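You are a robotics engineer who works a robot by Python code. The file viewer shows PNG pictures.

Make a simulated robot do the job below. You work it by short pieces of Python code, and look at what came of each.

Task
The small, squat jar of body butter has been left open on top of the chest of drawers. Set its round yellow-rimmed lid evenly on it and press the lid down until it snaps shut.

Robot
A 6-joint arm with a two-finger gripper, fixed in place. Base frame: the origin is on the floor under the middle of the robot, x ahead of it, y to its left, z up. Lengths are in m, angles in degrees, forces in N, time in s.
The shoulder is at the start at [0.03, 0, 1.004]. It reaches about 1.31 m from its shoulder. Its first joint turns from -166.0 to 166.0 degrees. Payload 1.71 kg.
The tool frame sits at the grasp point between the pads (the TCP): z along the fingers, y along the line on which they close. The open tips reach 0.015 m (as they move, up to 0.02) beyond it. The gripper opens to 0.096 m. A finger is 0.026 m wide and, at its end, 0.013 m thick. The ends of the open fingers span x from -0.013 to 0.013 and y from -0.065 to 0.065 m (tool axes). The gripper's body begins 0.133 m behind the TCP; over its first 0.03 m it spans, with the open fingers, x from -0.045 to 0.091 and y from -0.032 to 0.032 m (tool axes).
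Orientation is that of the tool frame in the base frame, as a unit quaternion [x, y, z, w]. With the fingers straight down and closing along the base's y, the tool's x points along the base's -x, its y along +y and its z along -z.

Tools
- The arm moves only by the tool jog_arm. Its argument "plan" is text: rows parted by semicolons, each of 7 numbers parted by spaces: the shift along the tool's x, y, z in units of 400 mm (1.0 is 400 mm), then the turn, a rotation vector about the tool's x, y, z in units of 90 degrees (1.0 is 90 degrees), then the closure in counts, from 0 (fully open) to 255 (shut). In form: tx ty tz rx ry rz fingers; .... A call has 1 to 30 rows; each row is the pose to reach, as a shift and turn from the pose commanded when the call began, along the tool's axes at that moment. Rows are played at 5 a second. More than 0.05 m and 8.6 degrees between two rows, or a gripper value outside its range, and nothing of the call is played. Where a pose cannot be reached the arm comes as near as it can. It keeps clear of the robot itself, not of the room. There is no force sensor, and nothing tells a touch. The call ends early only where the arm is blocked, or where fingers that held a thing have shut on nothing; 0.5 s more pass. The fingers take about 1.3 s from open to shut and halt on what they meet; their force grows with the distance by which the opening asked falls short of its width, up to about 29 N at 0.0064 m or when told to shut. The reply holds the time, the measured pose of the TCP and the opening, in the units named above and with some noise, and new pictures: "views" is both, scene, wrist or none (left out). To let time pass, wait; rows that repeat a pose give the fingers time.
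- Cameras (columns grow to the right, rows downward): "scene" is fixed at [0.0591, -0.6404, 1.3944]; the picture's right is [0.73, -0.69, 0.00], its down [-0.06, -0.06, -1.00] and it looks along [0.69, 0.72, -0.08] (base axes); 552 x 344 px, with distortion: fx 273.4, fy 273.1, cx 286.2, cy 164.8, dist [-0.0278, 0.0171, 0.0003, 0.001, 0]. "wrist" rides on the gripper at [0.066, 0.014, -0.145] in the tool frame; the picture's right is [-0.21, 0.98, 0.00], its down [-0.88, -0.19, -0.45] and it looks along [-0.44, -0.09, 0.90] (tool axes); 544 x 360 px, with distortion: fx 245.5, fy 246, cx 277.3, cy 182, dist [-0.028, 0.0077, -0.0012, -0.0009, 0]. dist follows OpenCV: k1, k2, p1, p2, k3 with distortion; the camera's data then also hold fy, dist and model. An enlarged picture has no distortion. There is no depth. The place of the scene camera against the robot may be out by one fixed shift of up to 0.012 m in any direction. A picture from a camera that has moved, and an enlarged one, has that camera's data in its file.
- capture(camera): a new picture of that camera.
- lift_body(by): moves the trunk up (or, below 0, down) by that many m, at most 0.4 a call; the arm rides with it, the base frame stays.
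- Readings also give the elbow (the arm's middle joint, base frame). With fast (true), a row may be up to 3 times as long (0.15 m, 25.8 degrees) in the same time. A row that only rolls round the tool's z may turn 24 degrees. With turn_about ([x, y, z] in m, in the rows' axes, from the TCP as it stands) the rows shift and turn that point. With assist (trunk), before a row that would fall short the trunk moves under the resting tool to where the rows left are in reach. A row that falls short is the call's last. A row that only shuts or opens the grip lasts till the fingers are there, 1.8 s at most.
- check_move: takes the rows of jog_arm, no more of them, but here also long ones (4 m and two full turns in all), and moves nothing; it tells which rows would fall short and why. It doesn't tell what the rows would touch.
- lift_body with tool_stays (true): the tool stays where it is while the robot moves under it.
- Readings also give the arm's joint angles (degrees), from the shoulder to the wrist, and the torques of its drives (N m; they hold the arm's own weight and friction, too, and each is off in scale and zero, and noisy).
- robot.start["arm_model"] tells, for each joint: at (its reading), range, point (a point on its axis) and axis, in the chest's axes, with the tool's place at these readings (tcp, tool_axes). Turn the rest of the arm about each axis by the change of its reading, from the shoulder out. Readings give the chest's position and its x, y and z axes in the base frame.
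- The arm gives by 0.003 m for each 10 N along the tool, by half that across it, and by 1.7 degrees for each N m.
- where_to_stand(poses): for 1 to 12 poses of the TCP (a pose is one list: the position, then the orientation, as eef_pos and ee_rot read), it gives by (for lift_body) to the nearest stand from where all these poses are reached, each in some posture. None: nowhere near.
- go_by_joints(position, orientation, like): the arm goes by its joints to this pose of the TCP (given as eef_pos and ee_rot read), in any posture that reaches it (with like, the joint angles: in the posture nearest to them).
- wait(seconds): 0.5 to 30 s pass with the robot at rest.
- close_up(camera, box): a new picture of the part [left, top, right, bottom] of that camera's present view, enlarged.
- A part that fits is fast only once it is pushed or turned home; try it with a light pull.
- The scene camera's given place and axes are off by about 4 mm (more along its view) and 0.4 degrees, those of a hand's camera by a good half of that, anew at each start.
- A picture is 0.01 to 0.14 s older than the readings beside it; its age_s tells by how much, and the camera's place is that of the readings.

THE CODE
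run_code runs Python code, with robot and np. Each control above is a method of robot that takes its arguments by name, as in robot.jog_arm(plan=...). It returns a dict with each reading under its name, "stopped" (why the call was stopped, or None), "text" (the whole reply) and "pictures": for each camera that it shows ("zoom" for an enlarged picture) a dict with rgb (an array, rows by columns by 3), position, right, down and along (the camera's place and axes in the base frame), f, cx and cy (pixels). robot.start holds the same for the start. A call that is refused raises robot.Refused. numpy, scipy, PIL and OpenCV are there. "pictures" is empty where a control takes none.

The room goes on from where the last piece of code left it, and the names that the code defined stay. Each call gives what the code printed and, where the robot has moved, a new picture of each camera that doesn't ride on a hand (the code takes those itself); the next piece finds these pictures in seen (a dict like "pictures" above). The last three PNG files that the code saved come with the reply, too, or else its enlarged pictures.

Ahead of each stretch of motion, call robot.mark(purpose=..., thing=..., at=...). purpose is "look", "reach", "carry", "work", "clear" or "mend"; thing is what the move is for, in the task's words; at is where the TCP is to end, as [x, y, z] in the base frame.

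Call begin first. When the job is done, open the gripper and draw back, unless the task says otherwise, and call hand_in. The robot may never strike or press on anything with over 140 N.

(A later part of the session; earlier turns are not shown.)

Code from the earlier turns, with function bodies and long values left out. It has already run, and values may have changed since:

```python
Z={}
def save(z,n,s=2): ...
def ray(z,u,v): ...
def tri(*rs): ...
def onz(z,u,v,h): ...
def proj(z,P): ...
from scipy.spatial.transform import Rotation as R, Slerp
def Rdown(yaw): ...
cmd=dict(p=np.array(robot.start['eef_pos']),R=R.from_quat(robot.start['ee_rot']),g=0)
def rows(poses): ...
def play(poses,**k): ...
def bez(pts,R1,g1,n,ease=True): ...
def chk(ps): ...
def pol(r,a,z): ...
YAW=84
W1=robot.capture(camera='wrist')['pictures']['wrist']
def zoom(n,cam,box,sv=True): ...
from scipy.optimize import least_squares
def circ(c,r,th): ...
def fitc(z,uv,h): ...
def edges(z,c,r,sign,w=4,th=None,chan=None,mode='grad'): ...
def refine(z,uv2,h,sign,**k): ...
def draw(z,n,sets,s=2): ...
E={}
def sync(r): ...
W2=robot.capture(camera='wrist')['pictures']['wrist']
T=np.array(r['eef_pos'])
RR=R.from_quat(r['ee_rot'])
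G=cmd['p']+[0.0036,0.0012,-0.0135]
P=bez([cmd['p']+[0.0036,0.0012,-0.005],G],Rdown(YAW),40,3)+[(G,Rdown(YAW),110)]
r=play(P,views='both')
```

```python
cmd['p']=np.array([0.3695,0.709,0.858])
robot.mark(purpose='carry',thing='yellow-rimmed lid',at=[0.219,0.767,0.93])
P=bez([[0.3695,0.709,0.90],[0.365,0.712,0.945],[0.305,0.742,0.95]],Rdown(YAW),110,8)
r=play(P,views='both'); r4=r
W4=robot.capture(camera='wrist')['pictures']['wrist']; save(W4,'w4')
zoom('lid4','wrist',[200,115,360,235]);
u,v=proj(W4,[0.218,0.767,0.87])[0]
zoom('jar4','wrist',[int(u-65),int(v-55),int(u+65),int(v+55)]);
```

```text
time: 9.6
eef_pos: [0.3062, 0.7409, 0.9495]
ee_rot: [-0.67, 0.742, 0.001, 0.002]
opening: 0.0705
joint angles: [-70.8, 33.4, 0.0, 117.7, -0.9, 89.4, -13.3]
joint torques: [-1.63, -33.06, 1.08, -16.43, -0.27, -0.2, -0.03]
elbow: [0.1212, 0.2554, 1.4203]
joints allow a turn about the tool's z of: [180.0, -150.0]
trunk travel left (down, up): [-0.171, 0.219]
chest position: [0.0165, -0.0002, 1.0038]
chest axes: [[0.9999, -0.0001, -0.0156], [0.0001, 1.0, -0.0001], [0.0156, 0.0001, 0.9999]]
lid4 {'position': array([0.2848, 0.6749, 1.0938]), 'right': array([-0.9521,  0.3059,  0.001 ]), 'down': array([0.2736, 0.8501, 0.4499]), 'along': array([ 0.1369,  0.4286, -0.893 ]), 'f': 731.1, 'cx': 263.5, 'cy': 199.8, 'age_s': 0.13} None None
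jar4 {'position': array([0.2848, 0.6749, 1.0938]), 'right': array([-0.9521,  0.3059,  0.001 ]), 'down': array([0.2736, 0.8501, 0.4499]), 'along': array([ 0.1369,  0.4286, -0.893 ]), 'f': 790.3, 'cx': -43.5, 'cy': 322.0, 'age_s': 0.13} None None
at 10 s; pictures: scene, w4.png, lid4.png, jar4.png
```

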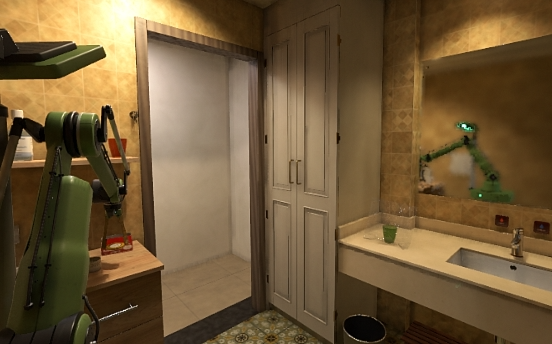

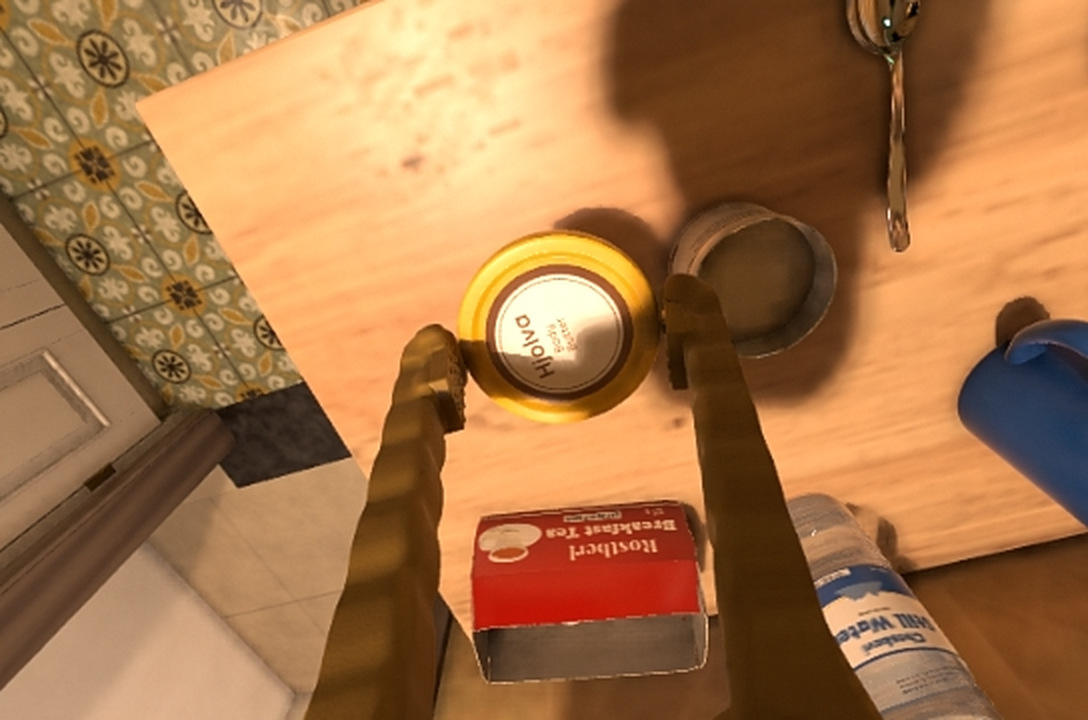

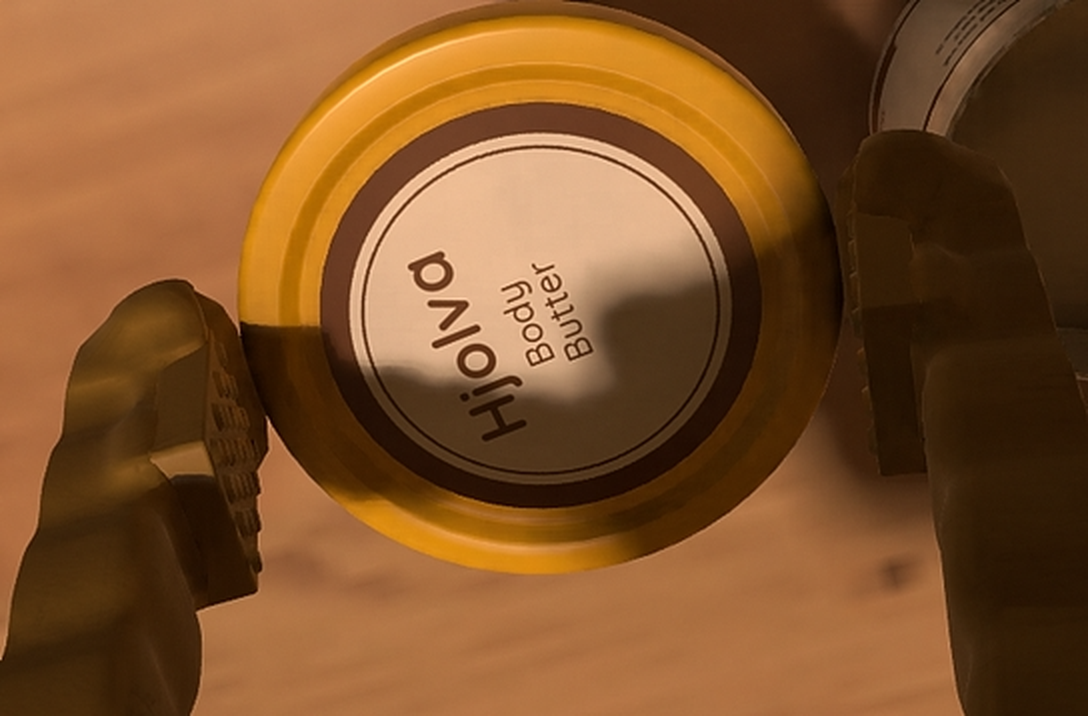

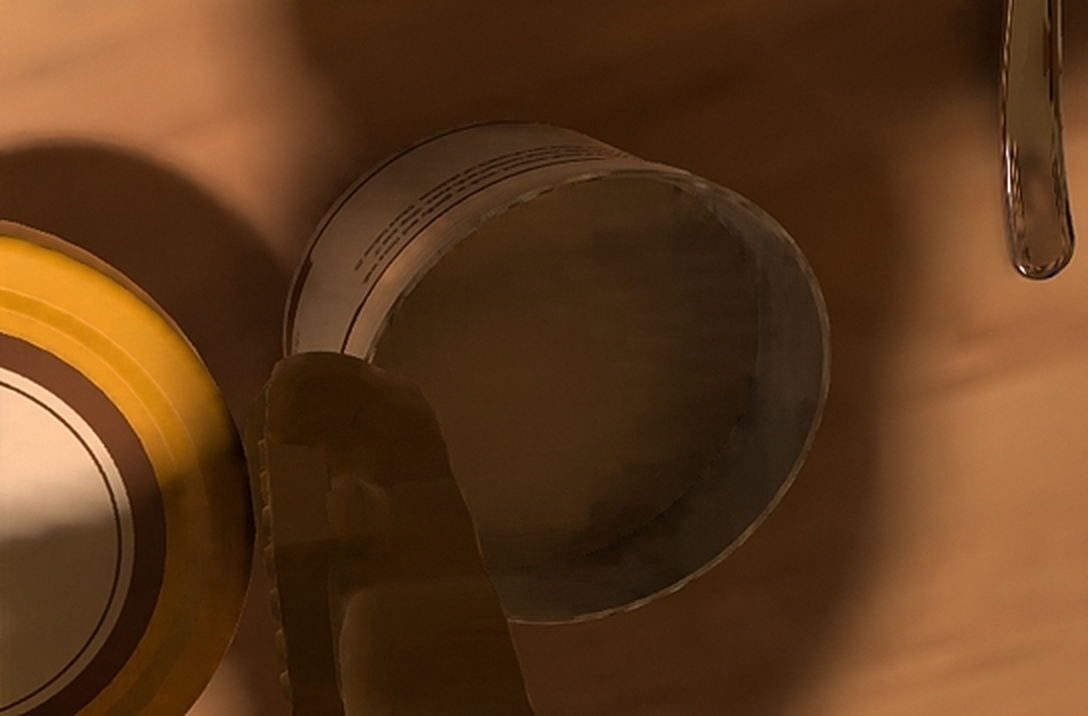

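```python
def fit5(z,Ed,rad,c0):
    D=np.array([ray(z,u,v)[1] for u,v in Ed]); p=np.array(z['position'])
    def f(x):
        n=np.array([x[3],x[4],1.]);n/=np.linalg.norm(n)
        Q=p+D*(((x[:3]-p)@n)/(D@n))[:,None]
        return np.linalg.norm(Q-x[:3],axis=1)-rad
    s=least_squares(f,[*c0,0,0],loss='soft_l1',f_scale=5e-5,x_scale=[.001,.001,.001,.01,.01])
    return s.x[:3],np.degrees(s.x[3:]),np.median(abs(f(s.x)))
RL=0.0256
E['lid4']=refine(Z['lid4'],[(321,310),(762,295),(540,102),(545,508)],0.938,+1)
for n,c0 in (('lid1',[.368,.709,.848]),('lid2',[.368,.709,.848]),('lid3',[.368,.709,.848]),('lid4',[.305,.741,.938])):
    c,t,e=fit5(Z[n],E[n],RL,c0); print(n,c.round(4),t.round(2),e,(c-Z[n]['position']).round(4))
E['jar4']=refine(Z['jar4'],[(826,350),(630,173),(550,621),(410,285),(740,540)],0.888,+1,mode='ridge')
E['jar4']=np.array([e for e in E['jar4'] if not(e[0]<260 and e[1]>172)])
for h in (0.884,0.886,0.888,0.89): print(h,fitc(Z['jar1'],E['jar1'],h),fitc(Z['jar4'],E['jar4'],h))
print(fit5(Z['jar1'],E['jar1'],0.0314,[.218,.767,.888]),fit5(Z['jar4'],E['jar4'],0.0314,[.218,.767,.888]))
zoom('s4','scene',[88,228,130,275]);
```

```text
lid1 [0.3676 0.7092 0.8485] [-0.06  0.42] 1.8139156101926873e-05 [ 0.0166  0.078  -0.2436]
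lid2 [0.3683 0.7093 0.8469] [-0.1   0.31] 1.4884749739225295e-05 [ 0.0224  0.066  -0.1677]
lid3 [0.3684 0.7088 0.8483] [-0.05  0.41] 1.92439529971139e-05 [ 0.0197  0.0643 -0.1544]
lid4 [0.304  0.7401 0.938 ] [-0.18  0.24] 1.57587157712559e-05 [ 0.0192  0.0652 -0.1558]
0.884 (array([0.21451147, 0.7699221 , 0.03204841]), np.float64(5.5132698628994337e-05)) (array([0.21728476, 0.76974392, 0.03234954]), np.float64(0.00013840365037327135))
0.886 (array([0.21582324, 0.76858885, 0.03174044]), np.float64(5.4589948748722666e-05)) (array([0.21792838, 0.76883983, 0.03204095]), np.float64(0.0001372414185941799))
0.888 (array([0.21713501, 0.7672556 , 0.03143247]), np.float64(5.4047408138666736e-05)) (array([0.218572  , 0.76793574, 0.03173236]), np.float64(0.0001360783498466217))
0.89 (array([0.21844677, 0.76592234, 0.0311245 ]), np.float64(5.350507024536044e-05)) (array([0.21921562, 0.76703166, 0.03142378]), np.float64(0.0001349146618617597))
(array([0.21741826, 0.76698959, 0.88843505]), array([-0.03780441,  0.16498834]), np.float64(3.6009738708150246e-05)) (array([0.21947449, 0.7667293 , 0.89075684]), array([-0.15982968,  0.3330354 ]), np.float64(0.00010204483328059635))
s4 {'position': array([ 0.0591, -0.6404,  1.3944]), 'right': array([ 0.726 , -0.6877,  0.    ]), 'down': array([-0.0558, -0.0589, -0.9967]), 'along': array([ 0.6854,  0.7236, -0.0812]), 'f': 1982.1, 'cx': 1576.0, 'cy': -463.0, 'age_s': 0.102} None None
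at 10 s; pictures: s4.png
```

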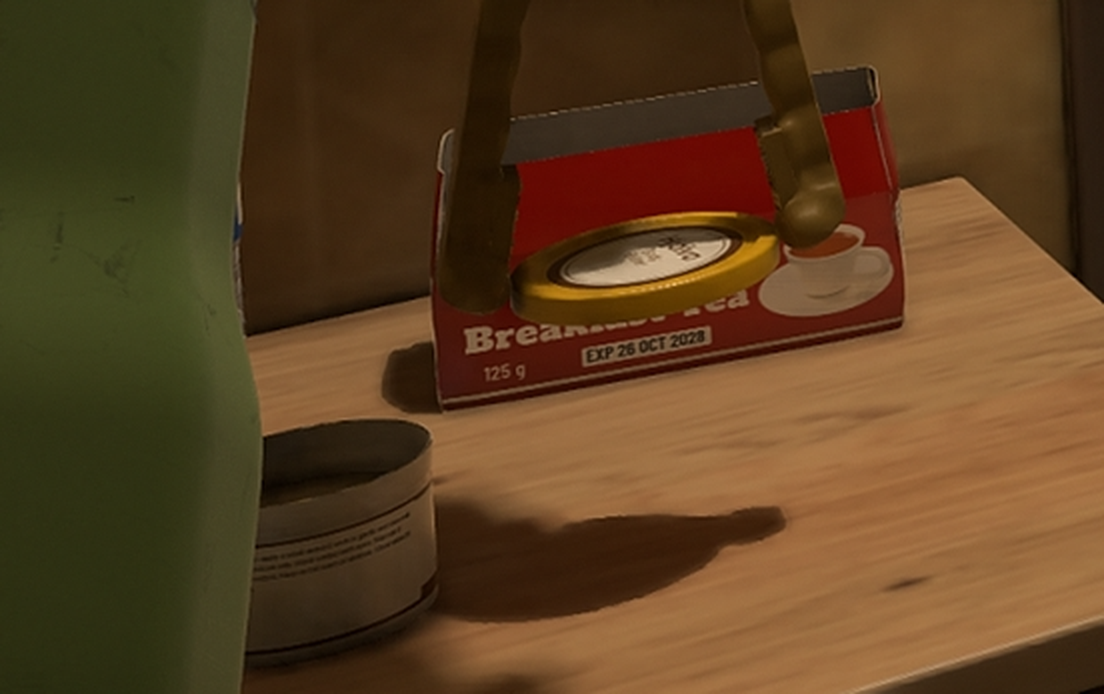

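```python
A=cmd['p']+[-0.0852,0.0275,-0.031]
robot.mark(purpose='carry',thing='yellow-rimmed lid',at=list(A))
r=play(bez([A+[0.005,0,0.031],A],Rdown(YAW),110,6),views='both'); r5=r
zoom('lid5','wrist',[200,85,360,225]); zoom('s5','scene',[76,242,112,276]);
E['lid5']=edges(Z['lid5'],Z['lid5']['position']+[0.0192,0.0652,-0.1558],RL,+1,w=6)
c,t,e=fit5(Z['lid5'],E['lid5'],RL,Z['lid5']['position']+[0.0192,0.0652,-0.1558]); print(c,t,e,c-Z['lid5']['position'])
```

```text
time: 11.3
eef_pos: [0.221, 0.7689, 0.9178]
ee_rot: [-0.67, 0.742, 0.001, 0.002]
opening: 0.0705
joint angles: [-77.3, 35.7, 0.0, 120.8, -0.9, 89.5, -6.8]
joint torques: [-1.8, -34.27, 0.98, -15.71, -0.2, -0.29, 0.08]
elbow: [0.0935, 0.285, 1.4075]
joints allow a turn about the tool's z of: [180.0, -160.0]
trunk travel left (down, up): [-0.171, 0.219]
chest position: [0.0164, -0.0002, 1.0038]
chest axes: [[0.9999, 0.0, -0.0155], [0.0, 1.0, -0.0001], [0.0155, 0.0001, 0.9999]]
lid5 {'position': array([0.2   , 0.7028, 1.0614]), 'right': array([-0.9518,  0.3067,  0.0012]), 'down': array([0.2744, 0.8499, 0.4498]), 'along': array([ 0.1369,  0.4285, -0.8931]), 'f': 626.0, 'cx': 264.7, 'cy': 248.1, 'age_s': 0.115} None None
s5 {'position': array([ 0.0591, -0.6404,  1.3944]), 'right': array([ 0.726 , -0.6877,  0.    ]), 'down': array([-0.0558, -0.0589, -0.9967]), 'along': array([ 0.6854,  0.7236, -0.0812]), 'f': 2736.4, 'cx': 2224.1, 'cy': -781.2, 'age_s': 0.12} None None
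[0.21926151 0.76795859 0.90543672] [-0.15226944 -0.0204594 ] 1.9326100583852077e-05 [ 0.01926151  0.06515859 -0.15596328]
at 11 s; pictures: scene, lid5.png, s5.png
```

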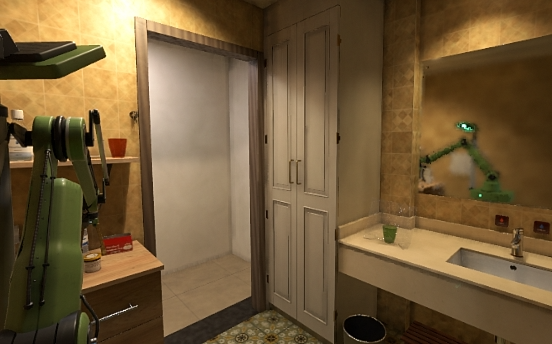

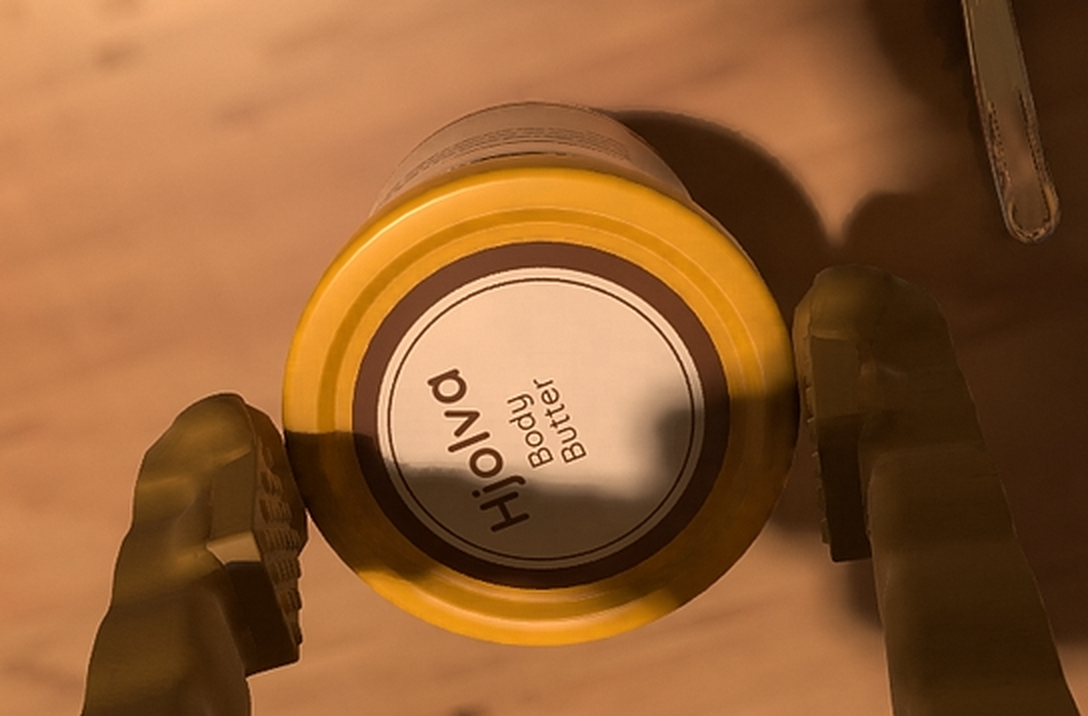

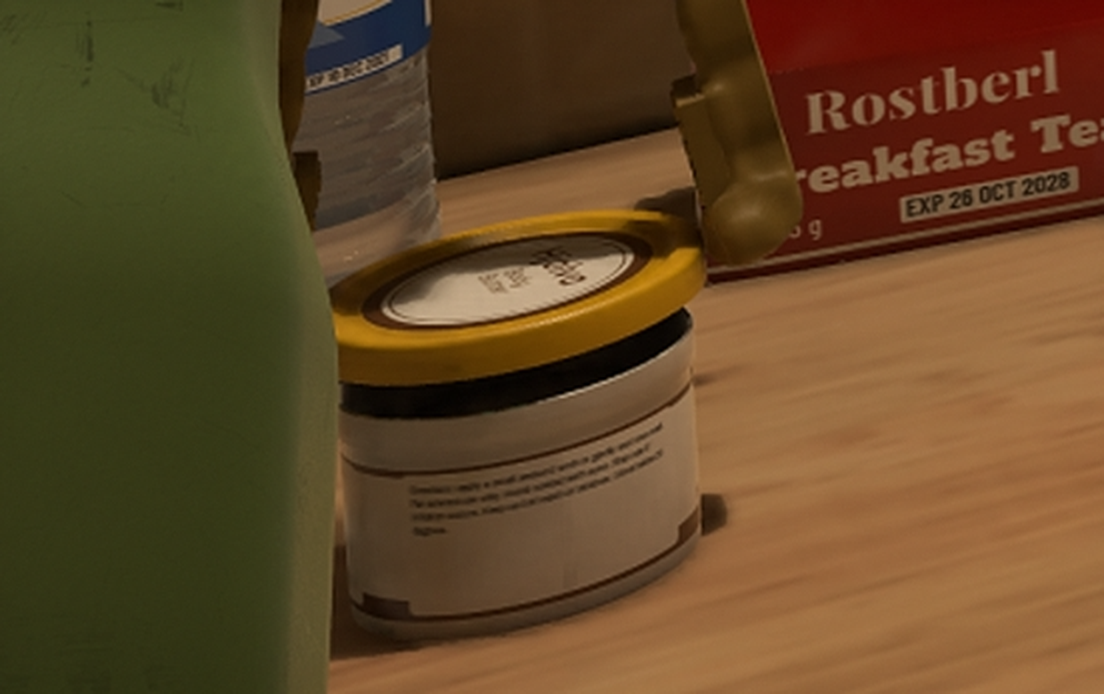

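```python
yel=lambda I:I[...,0]+I[...,1]-2*I[...,2]
E['s5']=refine(Z['s5'],[(364,306),(648,252),(580,231),(440,330)],0.905,+1,chan=yel)
def at_y(z,Ed,y):
    a=fitc(z,Ed,0.88)[0];b=fitc(z,Ed,0.9)[0];s=(y-a[1])/(b[1]-a[1])
    return np.r_[a+(b-a)*s,0.88+0.02*s].round(5)
print('scene x,y,r,z lid',at_y(Z['s5'],E['s5'],0.768),'jar',at_y(Z['jar'],E['jar'],0.768),'lid on table',at_y(Z['lid'],E['lid'],0.709))
zoom('j5','wrist',[225,85,335,135]);
z=Z['j5']; th=np.radians(np.linspace(-150,-60,40))
# label lines in first wrist view
def fit_z(z,Ed,cxy,rad):
    f=lambda h:np.array([np.linalg.norm(onz(z,u,v,h[0])[:2]-cxy)-rad for u,v in Ed])
    s=least_squares(f,[0.86],loss='soft_l1',f_scale=1e-4); return s.x,f(s.x).round(4)
top=np.array([(295,450),(298,390),(320,330),(400,240),(500,170),(600,140)])/2
bot=np.array([(176,330),(190,255),(260,160),(340,100),(420,76)])/2
for rad in (0.0316,0.0319,0.0322):
    print(rad,fit_z(Z['jar1'],top,[0.21742,0.76699],rad),fit_z(Z['jar1'],bot,[0.21742,0.76699],rad))
```

```text
scene x,y,r,z lid [0.22815 0.768   0.02545 0.90502] jar [0.22884 0.768   0.0311  0.88808] lid on table [0.37688 0.709   0.02532 0.84771]
j5 {'position': array([0.2   , 0.7028, 1.0614]), 'right': array([-0.9518,  0.3067,  0.0012]), 'down': array([0.2744, 0.8499, 0.4498]), 'along': array([ 0.1369,  0.4285, -0.8931]), 'f': 1208.7, 'cx': 258.2, 'cy': 534.1, 'age_s': 0.115} None None
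0.0316 (array([0.87849908]), array([ 0.    ,  0.0004,  0.0005, -0.0006, -0.0001, -0.0001])) (array([0.84481816]), array([-0.0004,  0.0002, -0.0001,  0.0004, -0.    ]))
0.0319 (array([0.87909926]), array([ 0.    ,  0.0005,  0.0007, -0.0004, -0.0001, -0.0001])) (array([0.84542248]), array([-0.0005,  0.0002, -0.0001,  0.0004, -0.0001]))
0.0322 (array([0.8796554]), array([-0.    ,  0.0005,  0.0008, -0.0003, -0.    , -0.0002])) (array([0.84593084]), array([-0.0005,  0.0002, -0.    ,  0.0004, -0.0002]))
at 11 s; pictures: j5.png
```

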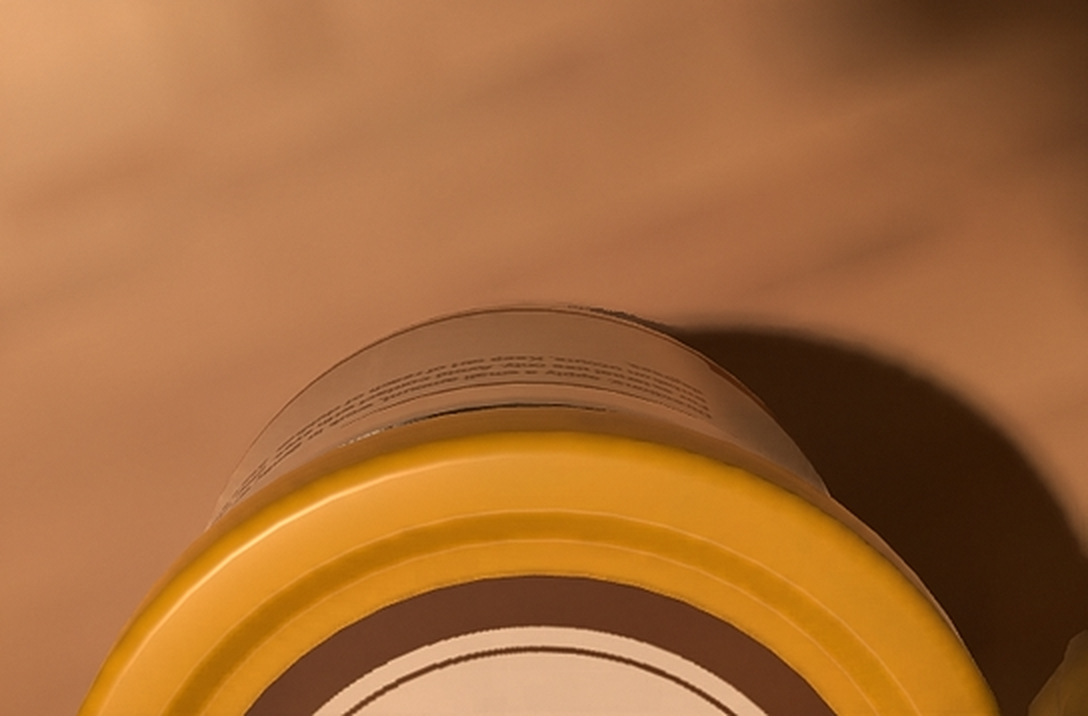

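```python
def fit_xy(z,Ed,h,rad):
    Q=np.array([onz(z,u,v,h) for u,v in Ed])[:,:2]
    f=lambda x:np.linalg.norm(Q-x,axis=1)-rad
    s=least_squares(f,[0.219,0.768],loss='soft_l1',f_scale=5e-5); return s.x.round(5),np.median(abs(f(s.x)))
th1=np.radians(np.linspace(-100,20,60))
Et=edges(Z['jar1'],[0.21742,0.76699,0.8791],0.0319,-1,w=3,th=th1,mode='ridge');Eb=edges(Z['jar1'],[0.21742,0.76699,0.8454],0.0319,-1,w=2.5,th=np.radians(np.linspace(-100,-45,40)),mode='ridge')
ht=fit_z(Z['jar1'],Et,[0.21742,0.76699],0.0319)[0][0];hb=fit_z(Z['jar1'],Eb,[0.21742,0.76699],0.0319)[0][0];print(ht,hb)
th=np.radians(np.linspace(-145,-65,50))
Eb5=edges(z,[0.2193,0.768,hb],0.0319,-1,w=4,th=np.radians(np.linspace(-125,-60,50)),mode='ridge');Et5=edges(z,[0.2193,0.768,ht],0.0319,-1,w=3,th=th,mode='ridge')
print(fit_xy(z,Eb5,hb,0.0319),fit_xy(z,Et5,ht,0.0319))
print(fit_xy(z,np.array([(260,435),(320,377),(400,334),(470,313),(530,308),(600,314),(680,343)])/2,hb,0.0319),fit_xy(z,np.array([(370,417),(450,392),(530,382),(600,386),(680,408)])/2,ht,0.0319))
draw(z,'d',[Eb5,Et5,proj(z,circ([0.2193,0.768,0.8884],0.0319,th))])
```

```text
0.8781366693491659 0.8459762182078613
(array([0.21981, 0.76697]), np.float64(2.012068286385421e-05)) (array([0.22238, 0.76826]), np.float64(1.698999531526968e-05))
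(array([0.2191 , 0.76714]), np.float64(3.9535102243110076e-05)) (array([0.21892, 0.76727]), np.float64(4.252785894775374e-05))
at 11 s; pictures: d.png
```

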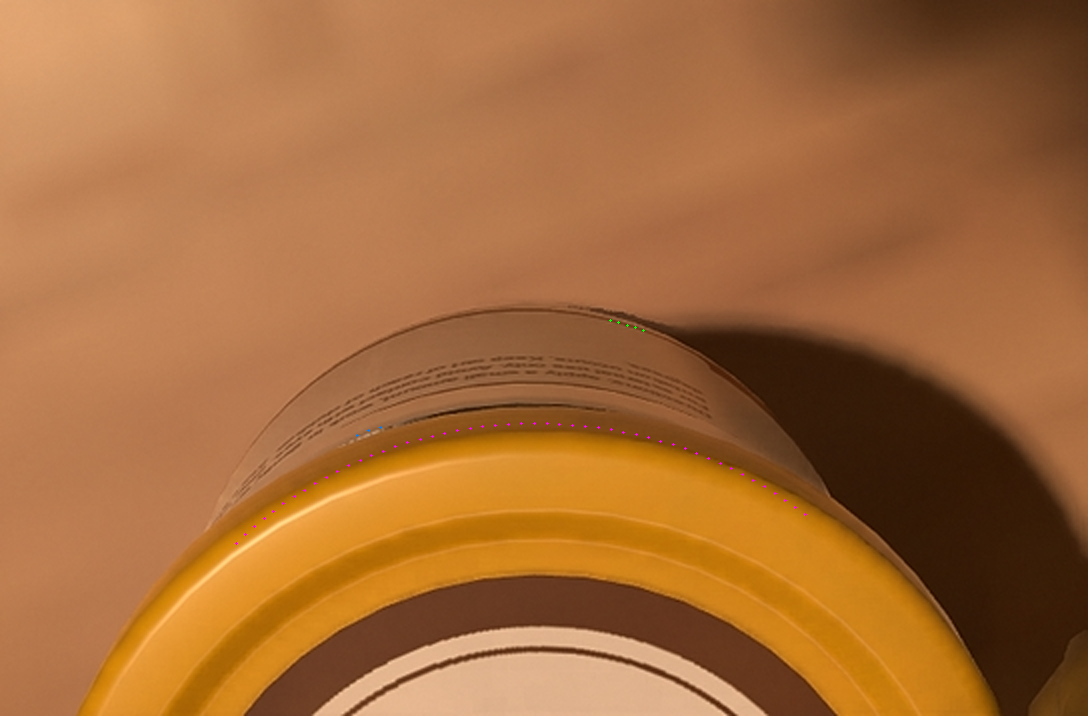

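```python
B=cmd['p']+[0.0003,-0.0009,-0.015]
robot.mark(purpose='carry',thing='yellow-rimmed lid',at=list(B))
P=[(B+[0,0,dz],Rdown(YAW),110) for dz in (0.010,0.006,0.003,0)]
r=play(P,views='both'); r6=r
def meas(k):
    zw=zoom('lid'+k,'wrist',[200,85,360,225]); zs=zoom('s'+k,'scene',[76,242,112,276])
    c0=zw['position']+meas.rel
    for w in (7,3):
        E['lid'+k]=edges(zw,c0,RL,+1,w=w,chan=yel); c0,t,e=fit5(zw,E['lid'+k],RL,c0)
    meas.rel=c0-zw['position']; print('wrist lid',c0.round(4),t.round(2),e,meas.rel.round(4))
meas.rel=np.array([0.0192,0.0652,-0.1558])
def scene_lid(k,z0):
    best=None
    for h in np.arange(z0-0.005,z0+0.005,0.001):
        x=[0.2287,0.768,0.0254]
        for w in (3,2):
            Ed=edges(Z[k],[x[0],x[1],h],x[2],+1,w=w,chan=yel)
            if len(Ed)<20: break
            x,e=fitc(Z[k],Ed,h)
        if len(Ed)>=20 and (best is None or len(Ed)/e>best[0]): best=(len(Ed)/e,Ed,e)
    E[k]=best[1]; o=at_y(Z[k],E[k],0.768); print('scene lid x,y,r,z',o,len(best[1]),best[2],fit5(Z[k],E[k],0.0254,[o[0],o[1],o[3]])[1])
meas('6'); scene_lid('s6',0.892)
```

```text
time: 12.2
eef_pos: [0.22, 0.7689, 0.9043]
ee_rot: [-0.67, 0.742, 0.001, 0.002]
opening: 0.0705
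joint angles: [-77.3, 36.4, 0.0, 122.2, -0.9, 89.6, -6.8]
joint torques: [-0.9, -32.62, 1.29, -13.56, -0.42, -0.39, -0.04]
elbow: [0.0948, 0.2897, 1.4069]
joints allow a turn about the tool's z of: [180.0, -160.0]
trunk travel left (down, up): [-0.171, 0.219]
chest position: [0.0163, -0.0003, 1.0039]
chest axes: [[0.9999, 0.0, -0.0154], [0.0, 1.0, 0.0001], [0.0154, -0.0001, 0.9999]]
lid6 {'position': array([0.2006, 0.7023, 1.0488]), 'right': array([-9.528e-01,  3.037e-01,  1.000e-04]), 'down': array([0.2714, 0.8514, 0.449 ]), 'along': array([ 0.1363,  0.4278, -0.8936]), 'f': 626.0, 'cx': 264.7, 'cy': 248.1, 'age_s': 0.103} None None
s6 {'position': array([ 0.0591, -0.6404,  1.3944]), 'right': array([ 0.726 , -0.6877,  0.    ]), 'down': array([-0.0558, -0.0589, -0.9967]), 'along': array([ 0.6854,  0.7236, -0.0812]), 'f': 2736.4, 'cx': 2224.1, 'cy': -781.2, 'age_s': 0.108} None None
wrist lid [0.2198 0.7673 0.8929] [-0.13  0.09] 1.936774335552227e-05 [ 0.0192  0.065  -0.1559]
scene lid x,y,r,z [0.22803 0.768   0.02554 0.89206] 120 9.005153277187594e-05 [-0.2398872  -0.13644143]
at 12 s; pictures: scene, lid6.png, s6.png
```

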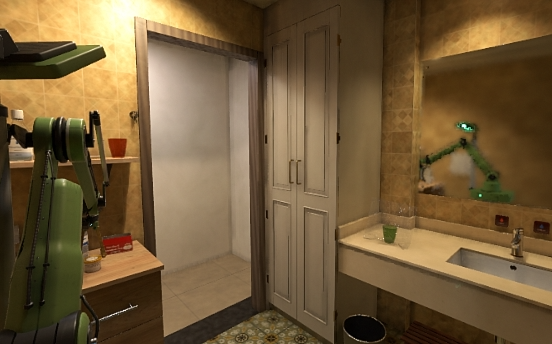

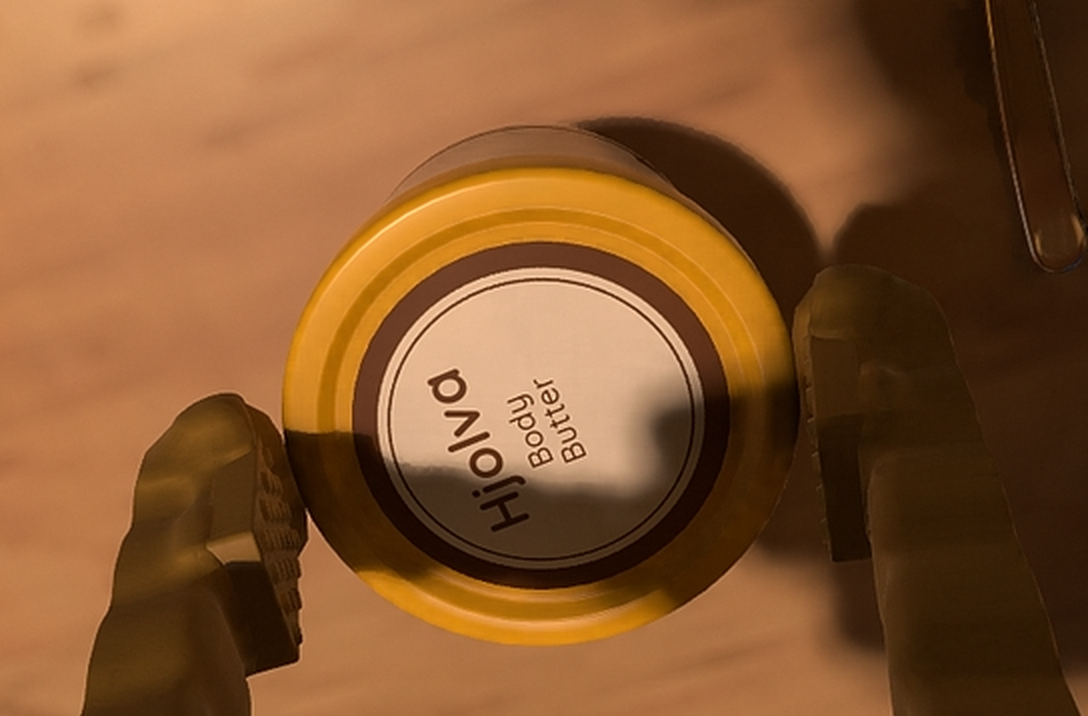

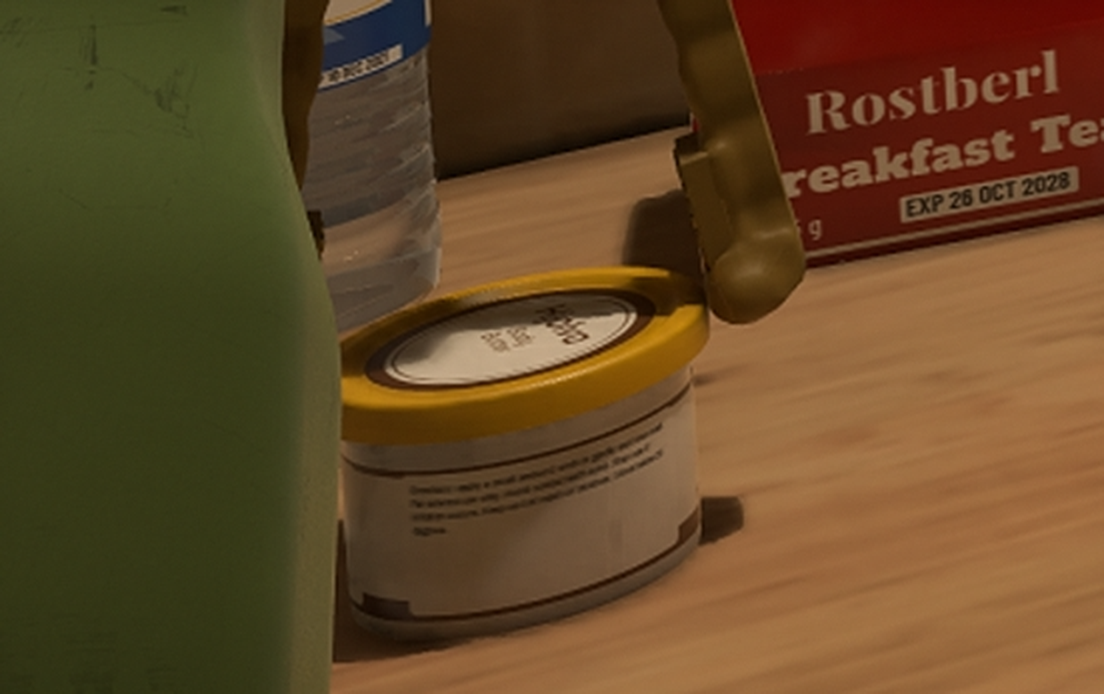

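```python
C=cmd['p']+[0,0,-0.010]
robot.mark(purpose='work',thing='yellow-rimmed lid',at=list(C))
P=[(C+[0,0,dz],Rdown(YAW),110) for dz in (0.0075,0.005,0.0025,0)]
r=play(P,views='both'); r7=r
meas('7'); scene_lid('s7',0.890)
```

```text
time: 13.2
eef_pos: [0.221, 0.768, 0.9021]
ee_rot: [-0.67, 0.742, 0.002, 0.002]
opening: 0.0705
joint angles: [-77.3, 36.6, 0.0, 122.3, -0.8, 89.5, -6.9]
joint torques: [-1.34, -27.16, 1.48, -4.22, -0.34, -0.08, 0.12]
elbow: [0.0968, 0.2896, 1.4015]
joints allow a turn about the tool's z of: [180.0, -160.0]
trunk travel left (down, up): [-0.171, 0.219]
chest position: [0.0143, -0.0003, 1.0024]
chest axes: [[0.9999, 0.0, -0.0152], [0.0, 1.0, 0.001], [0.0152, -0.001, 0.9999]]
lid7 {'position': array([0.2004, 0.7022, 1.048 ]), 'right': array([-0.9524,  0.3049,  0.0012]), 'down': array([0.273 , 0.851 , 0.4488]), 'along': array([ 0.1358,  0.4277, -0.8937]), 'f': 626.0, 'cx': 264.7, 'cy': 248.1, 'age_s': 0.108} None None
s7 {'position': array([ 0.0591, -0.6404,  1.3944]), 'right': array([ 0.726 , -0.6877,  0.    ]), 'down': array([-0.0558, -0.0589, -0.9967]), 'along': array([ 0.6854,  0.7236, -0.0812]), 'f': 2736.4, 'cx': 2224.1, 'cy': -781.2, 'age_s': 0.113} None None
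wrist lid [0.2195 0.7672 0.8921] [-0.09  0.33] 1.8959524909436046e-05 [ 0.0191  0.065  -0.1559]
scene lid x,y,r,z [0.22849 0.768   0.02536 0.8901 ] 120 7.806223596009548e-05 [-0.18240263  0.15042762]
at 13 s; pictures: scene, lid7.png, s7.png
```

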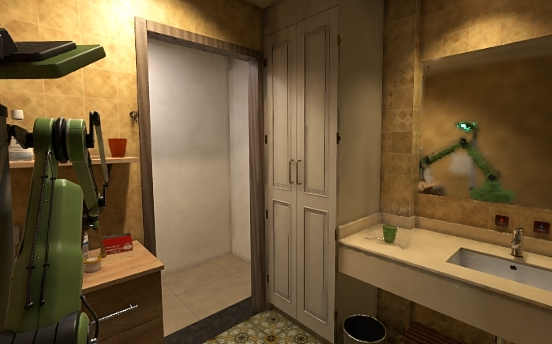

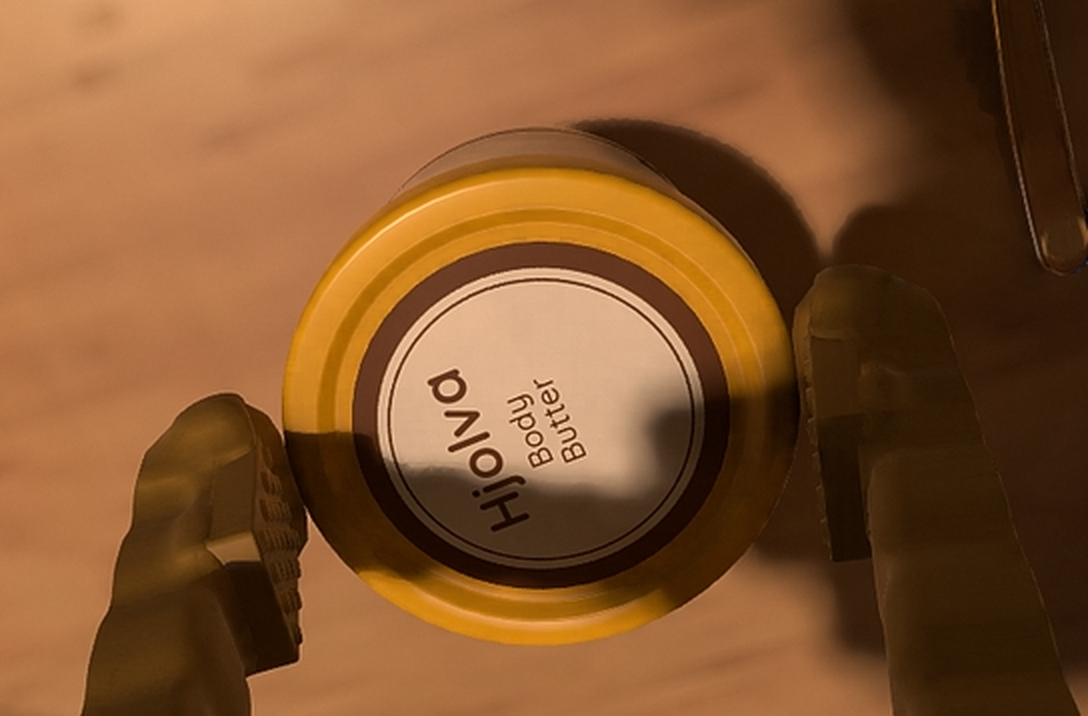

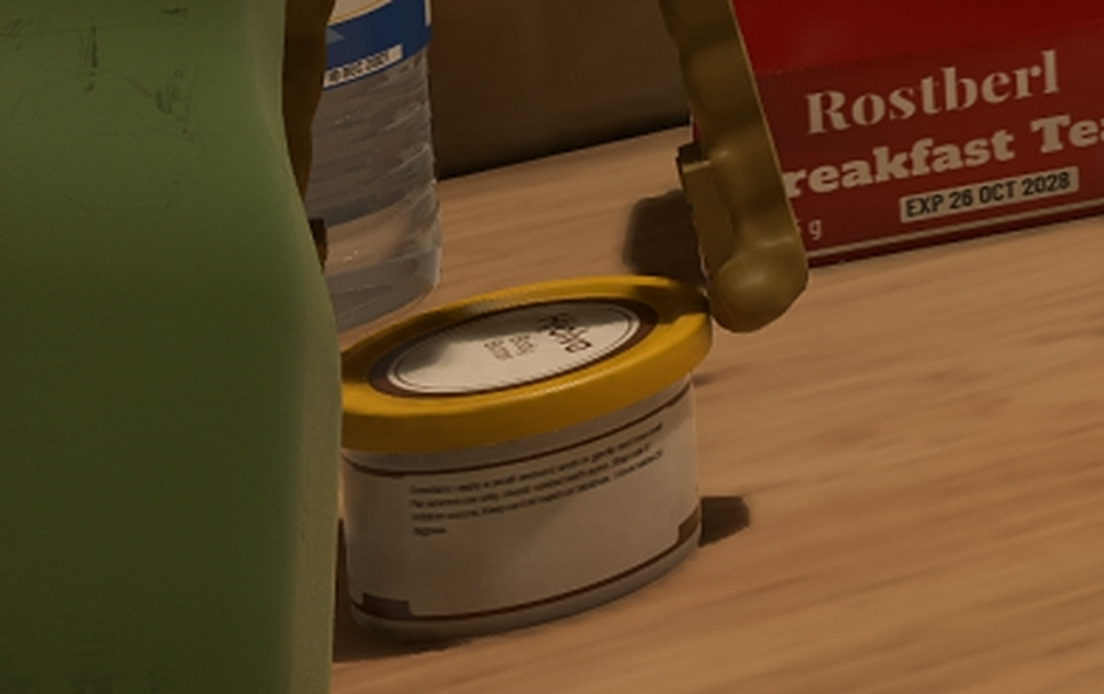

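```python
C=cmd['p']+[0,0,-0.007]
robot.mark(purpose='work',thing='yellow-rimmed lid',at=list(C))
P=[(C+[0,0,dz],Rdown(YAW),110) for dz in (0.0045,0.002,0)]
r=play(P,views='both'); r8=r
meas('8'); scene_lid('s8',0.890)
```

```text
time: 14.0
eef_pos: [0.2217, 0.7681, 0.9014]
ee_rot: [-0.67, 0.742, 0.003, 0.004]
opening: 0.0705
joint angles: [-77.3, 36.6, 0.0, 122.6, -0.9, 89.3, -6.8]
joint torques: [-2.22, -24.24, 0.91, 5.03, -0.15, 1.33, 0.02]
elbow: [0.0968, 0.2896, 1.4015]
joints allow a turn about the tool's z of: [180.0, -160.0]
trunk travel left (down, up): [-0.171, 0.219]
chest position: [0.0142, -0.0008, 1.0025]
chest axes: [[0.9999, 0.0, -0.0151], [0.0, 1.0, 0.0016], [0.0151, -0.0016, 0.9999]]
lid8 {'position': array([0.1983, 0.7014, 1.0466]), 'right': array([-9.526e-01,  3.041e-01, -5.000e-04]), 'down': array([0.271 , 0.8495, 0.4527]), 'along': array([ 0.1381,  0.4311, -0.8917]), 'f': 626.0, 'cx': 264.7, 'cy': 248.1, 'age_s': 0.111} None None
s8 {'position': array([ 0.0591, -0.6404,  1.3944]), 'right': array([ 0.726 , -0.6877,  0.    ]), 'down': array([-0.0558, -0.0589, -0.9967]), 'along': array([ 0.6854,  0.7236, -0.0812]), 'f': 2736.4, 'cx': 2224.1, 'cy': -781.2, 'age_s': 0.117} None None
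wrist lid [0.2178 0.767  0.8918] [-0.22  0.32] 1.7485670776999293e-05 [ 0.0195  0.0656 -0.1548]
scene lid x,y,r,z [0.22843 0.768   0.02538 0.88998] 120 8.699990366380778e-05 [-0.15391555  0.11879896]
at 14 s; pictures: scene, lid8.png, s8.png
```

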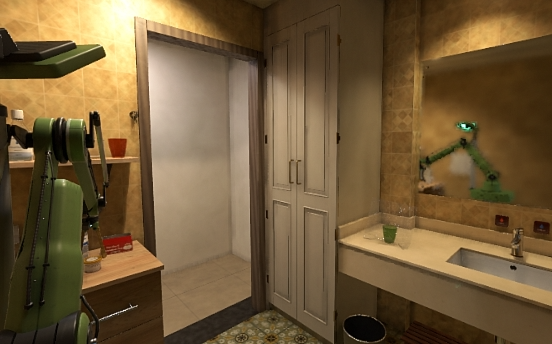

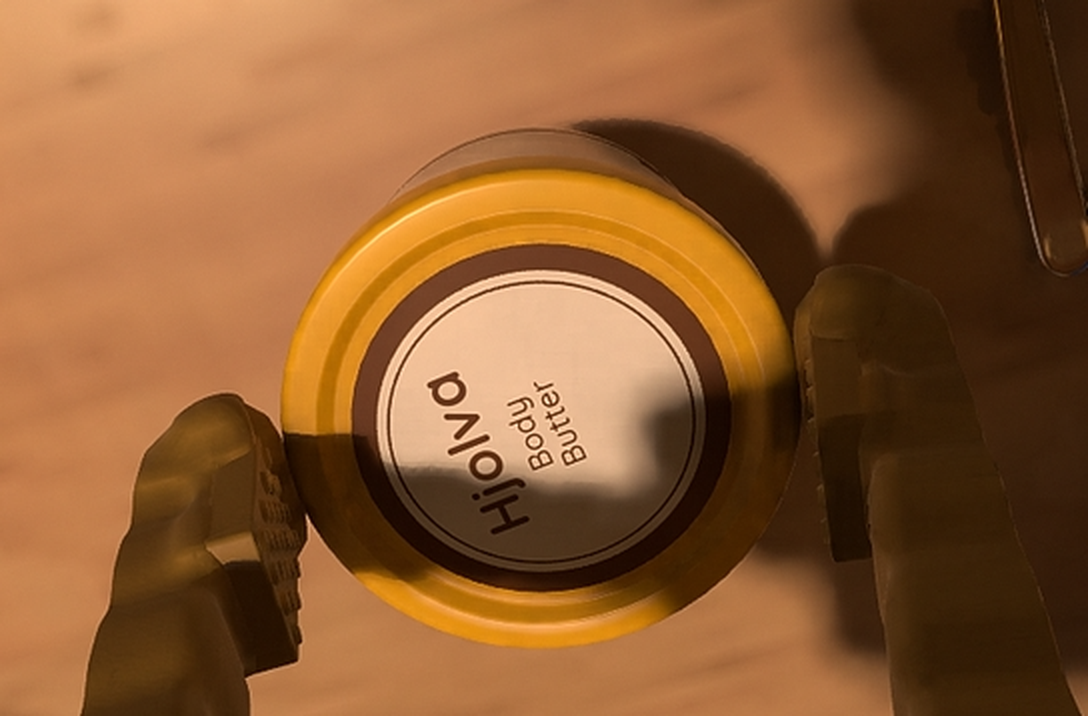

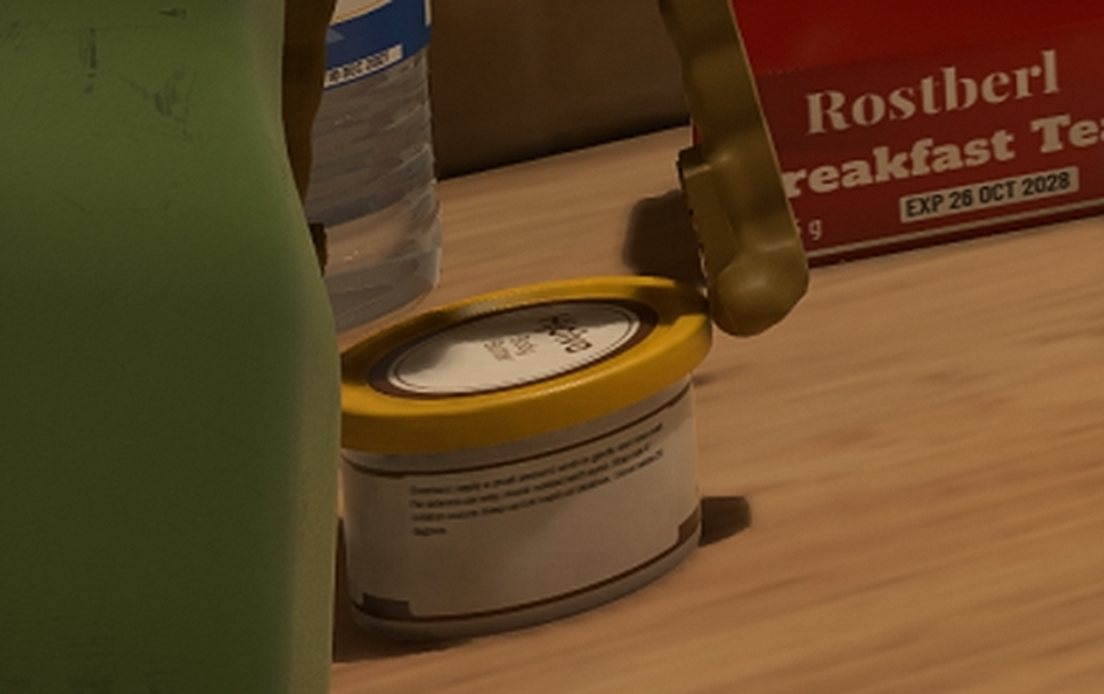

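```python
C=cmd['p']+[0,0,0.0215]
robot.mark(purpose='work',thing='yellow-rimmed lid',at=list(C))
P=[(C+[0,0,dz],Rdown(YAW),110) for dz in (-0.014,-0.007,-0.003,0)]
r=play(P,views='both'); r9=r
meas('9'); scene_lid('s9',0.895)
```

```text
time: 15.1
eef_pos: [0.2212, 0.7705, 0.9072]
ee_rot: [-0.67, 0.743, 0.001, 0.002]
opening: 0.0705
joint angles: [-77.3, 36.3, 0.0, 121.9, -0.9, 89.5, -6.8]
joint torques: [-1.96, -34.22, 0.72, -16.47, -0.32, -0.11, 0.03]
elbow: [0.0966, 0.2886, 1.4047]
joints allow a turn about the tool's z of: [180.0, -160.0]
trunk travel left (down, up): [-0.171, 0.219]
chest position: [0.0153, 0.0001, 1.0037]
chest axes: [[0.9999, 0.0, -0.0155], [0.0, 1.0, -0.0003], [0.0155, 0.0003, 0.9999]]
lid9 {'position': array([0.2001, 0.7035, 1.0514]), 'right': array([-9.526e-01,  3.044e-01, -5.000e-04]), 'down': array([0.2719, 0.8512, 0.4491]), 'along': array([ 0.1371,  0.4276, -0.8935]), 'f': 626.0, 'cx': 264.7, 'cy': 248.1, 'age_s': 0.117} None None
s9 {'position': array([ 0.0591, -0.6404,  1.3944]), 'right': array([ 0.726 , -0.6877,  0.    ]), 'down': array([-0.0558, -0.0589, -0.9967]), 'along': array([ 0.6854,  0.7236, -0.0812]), 'f': 2736.4, 'cx': 2224.1, 'cy': -781.2, 'age_s': 0.122} None None
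wrist lid [0.2194 0.7685 0.8973] [0.13 0.51] 1.9167394064883644e-05 [ 0.0193  0.065  -0.1541]
scene lid x,y,r,z [0.22844 0.768   0.02526 0.89508] 120 0.00013286834155441275 [0.0821404  0.30859429]
at 15 s; pictures: scene, lid9.png, s9.png
```

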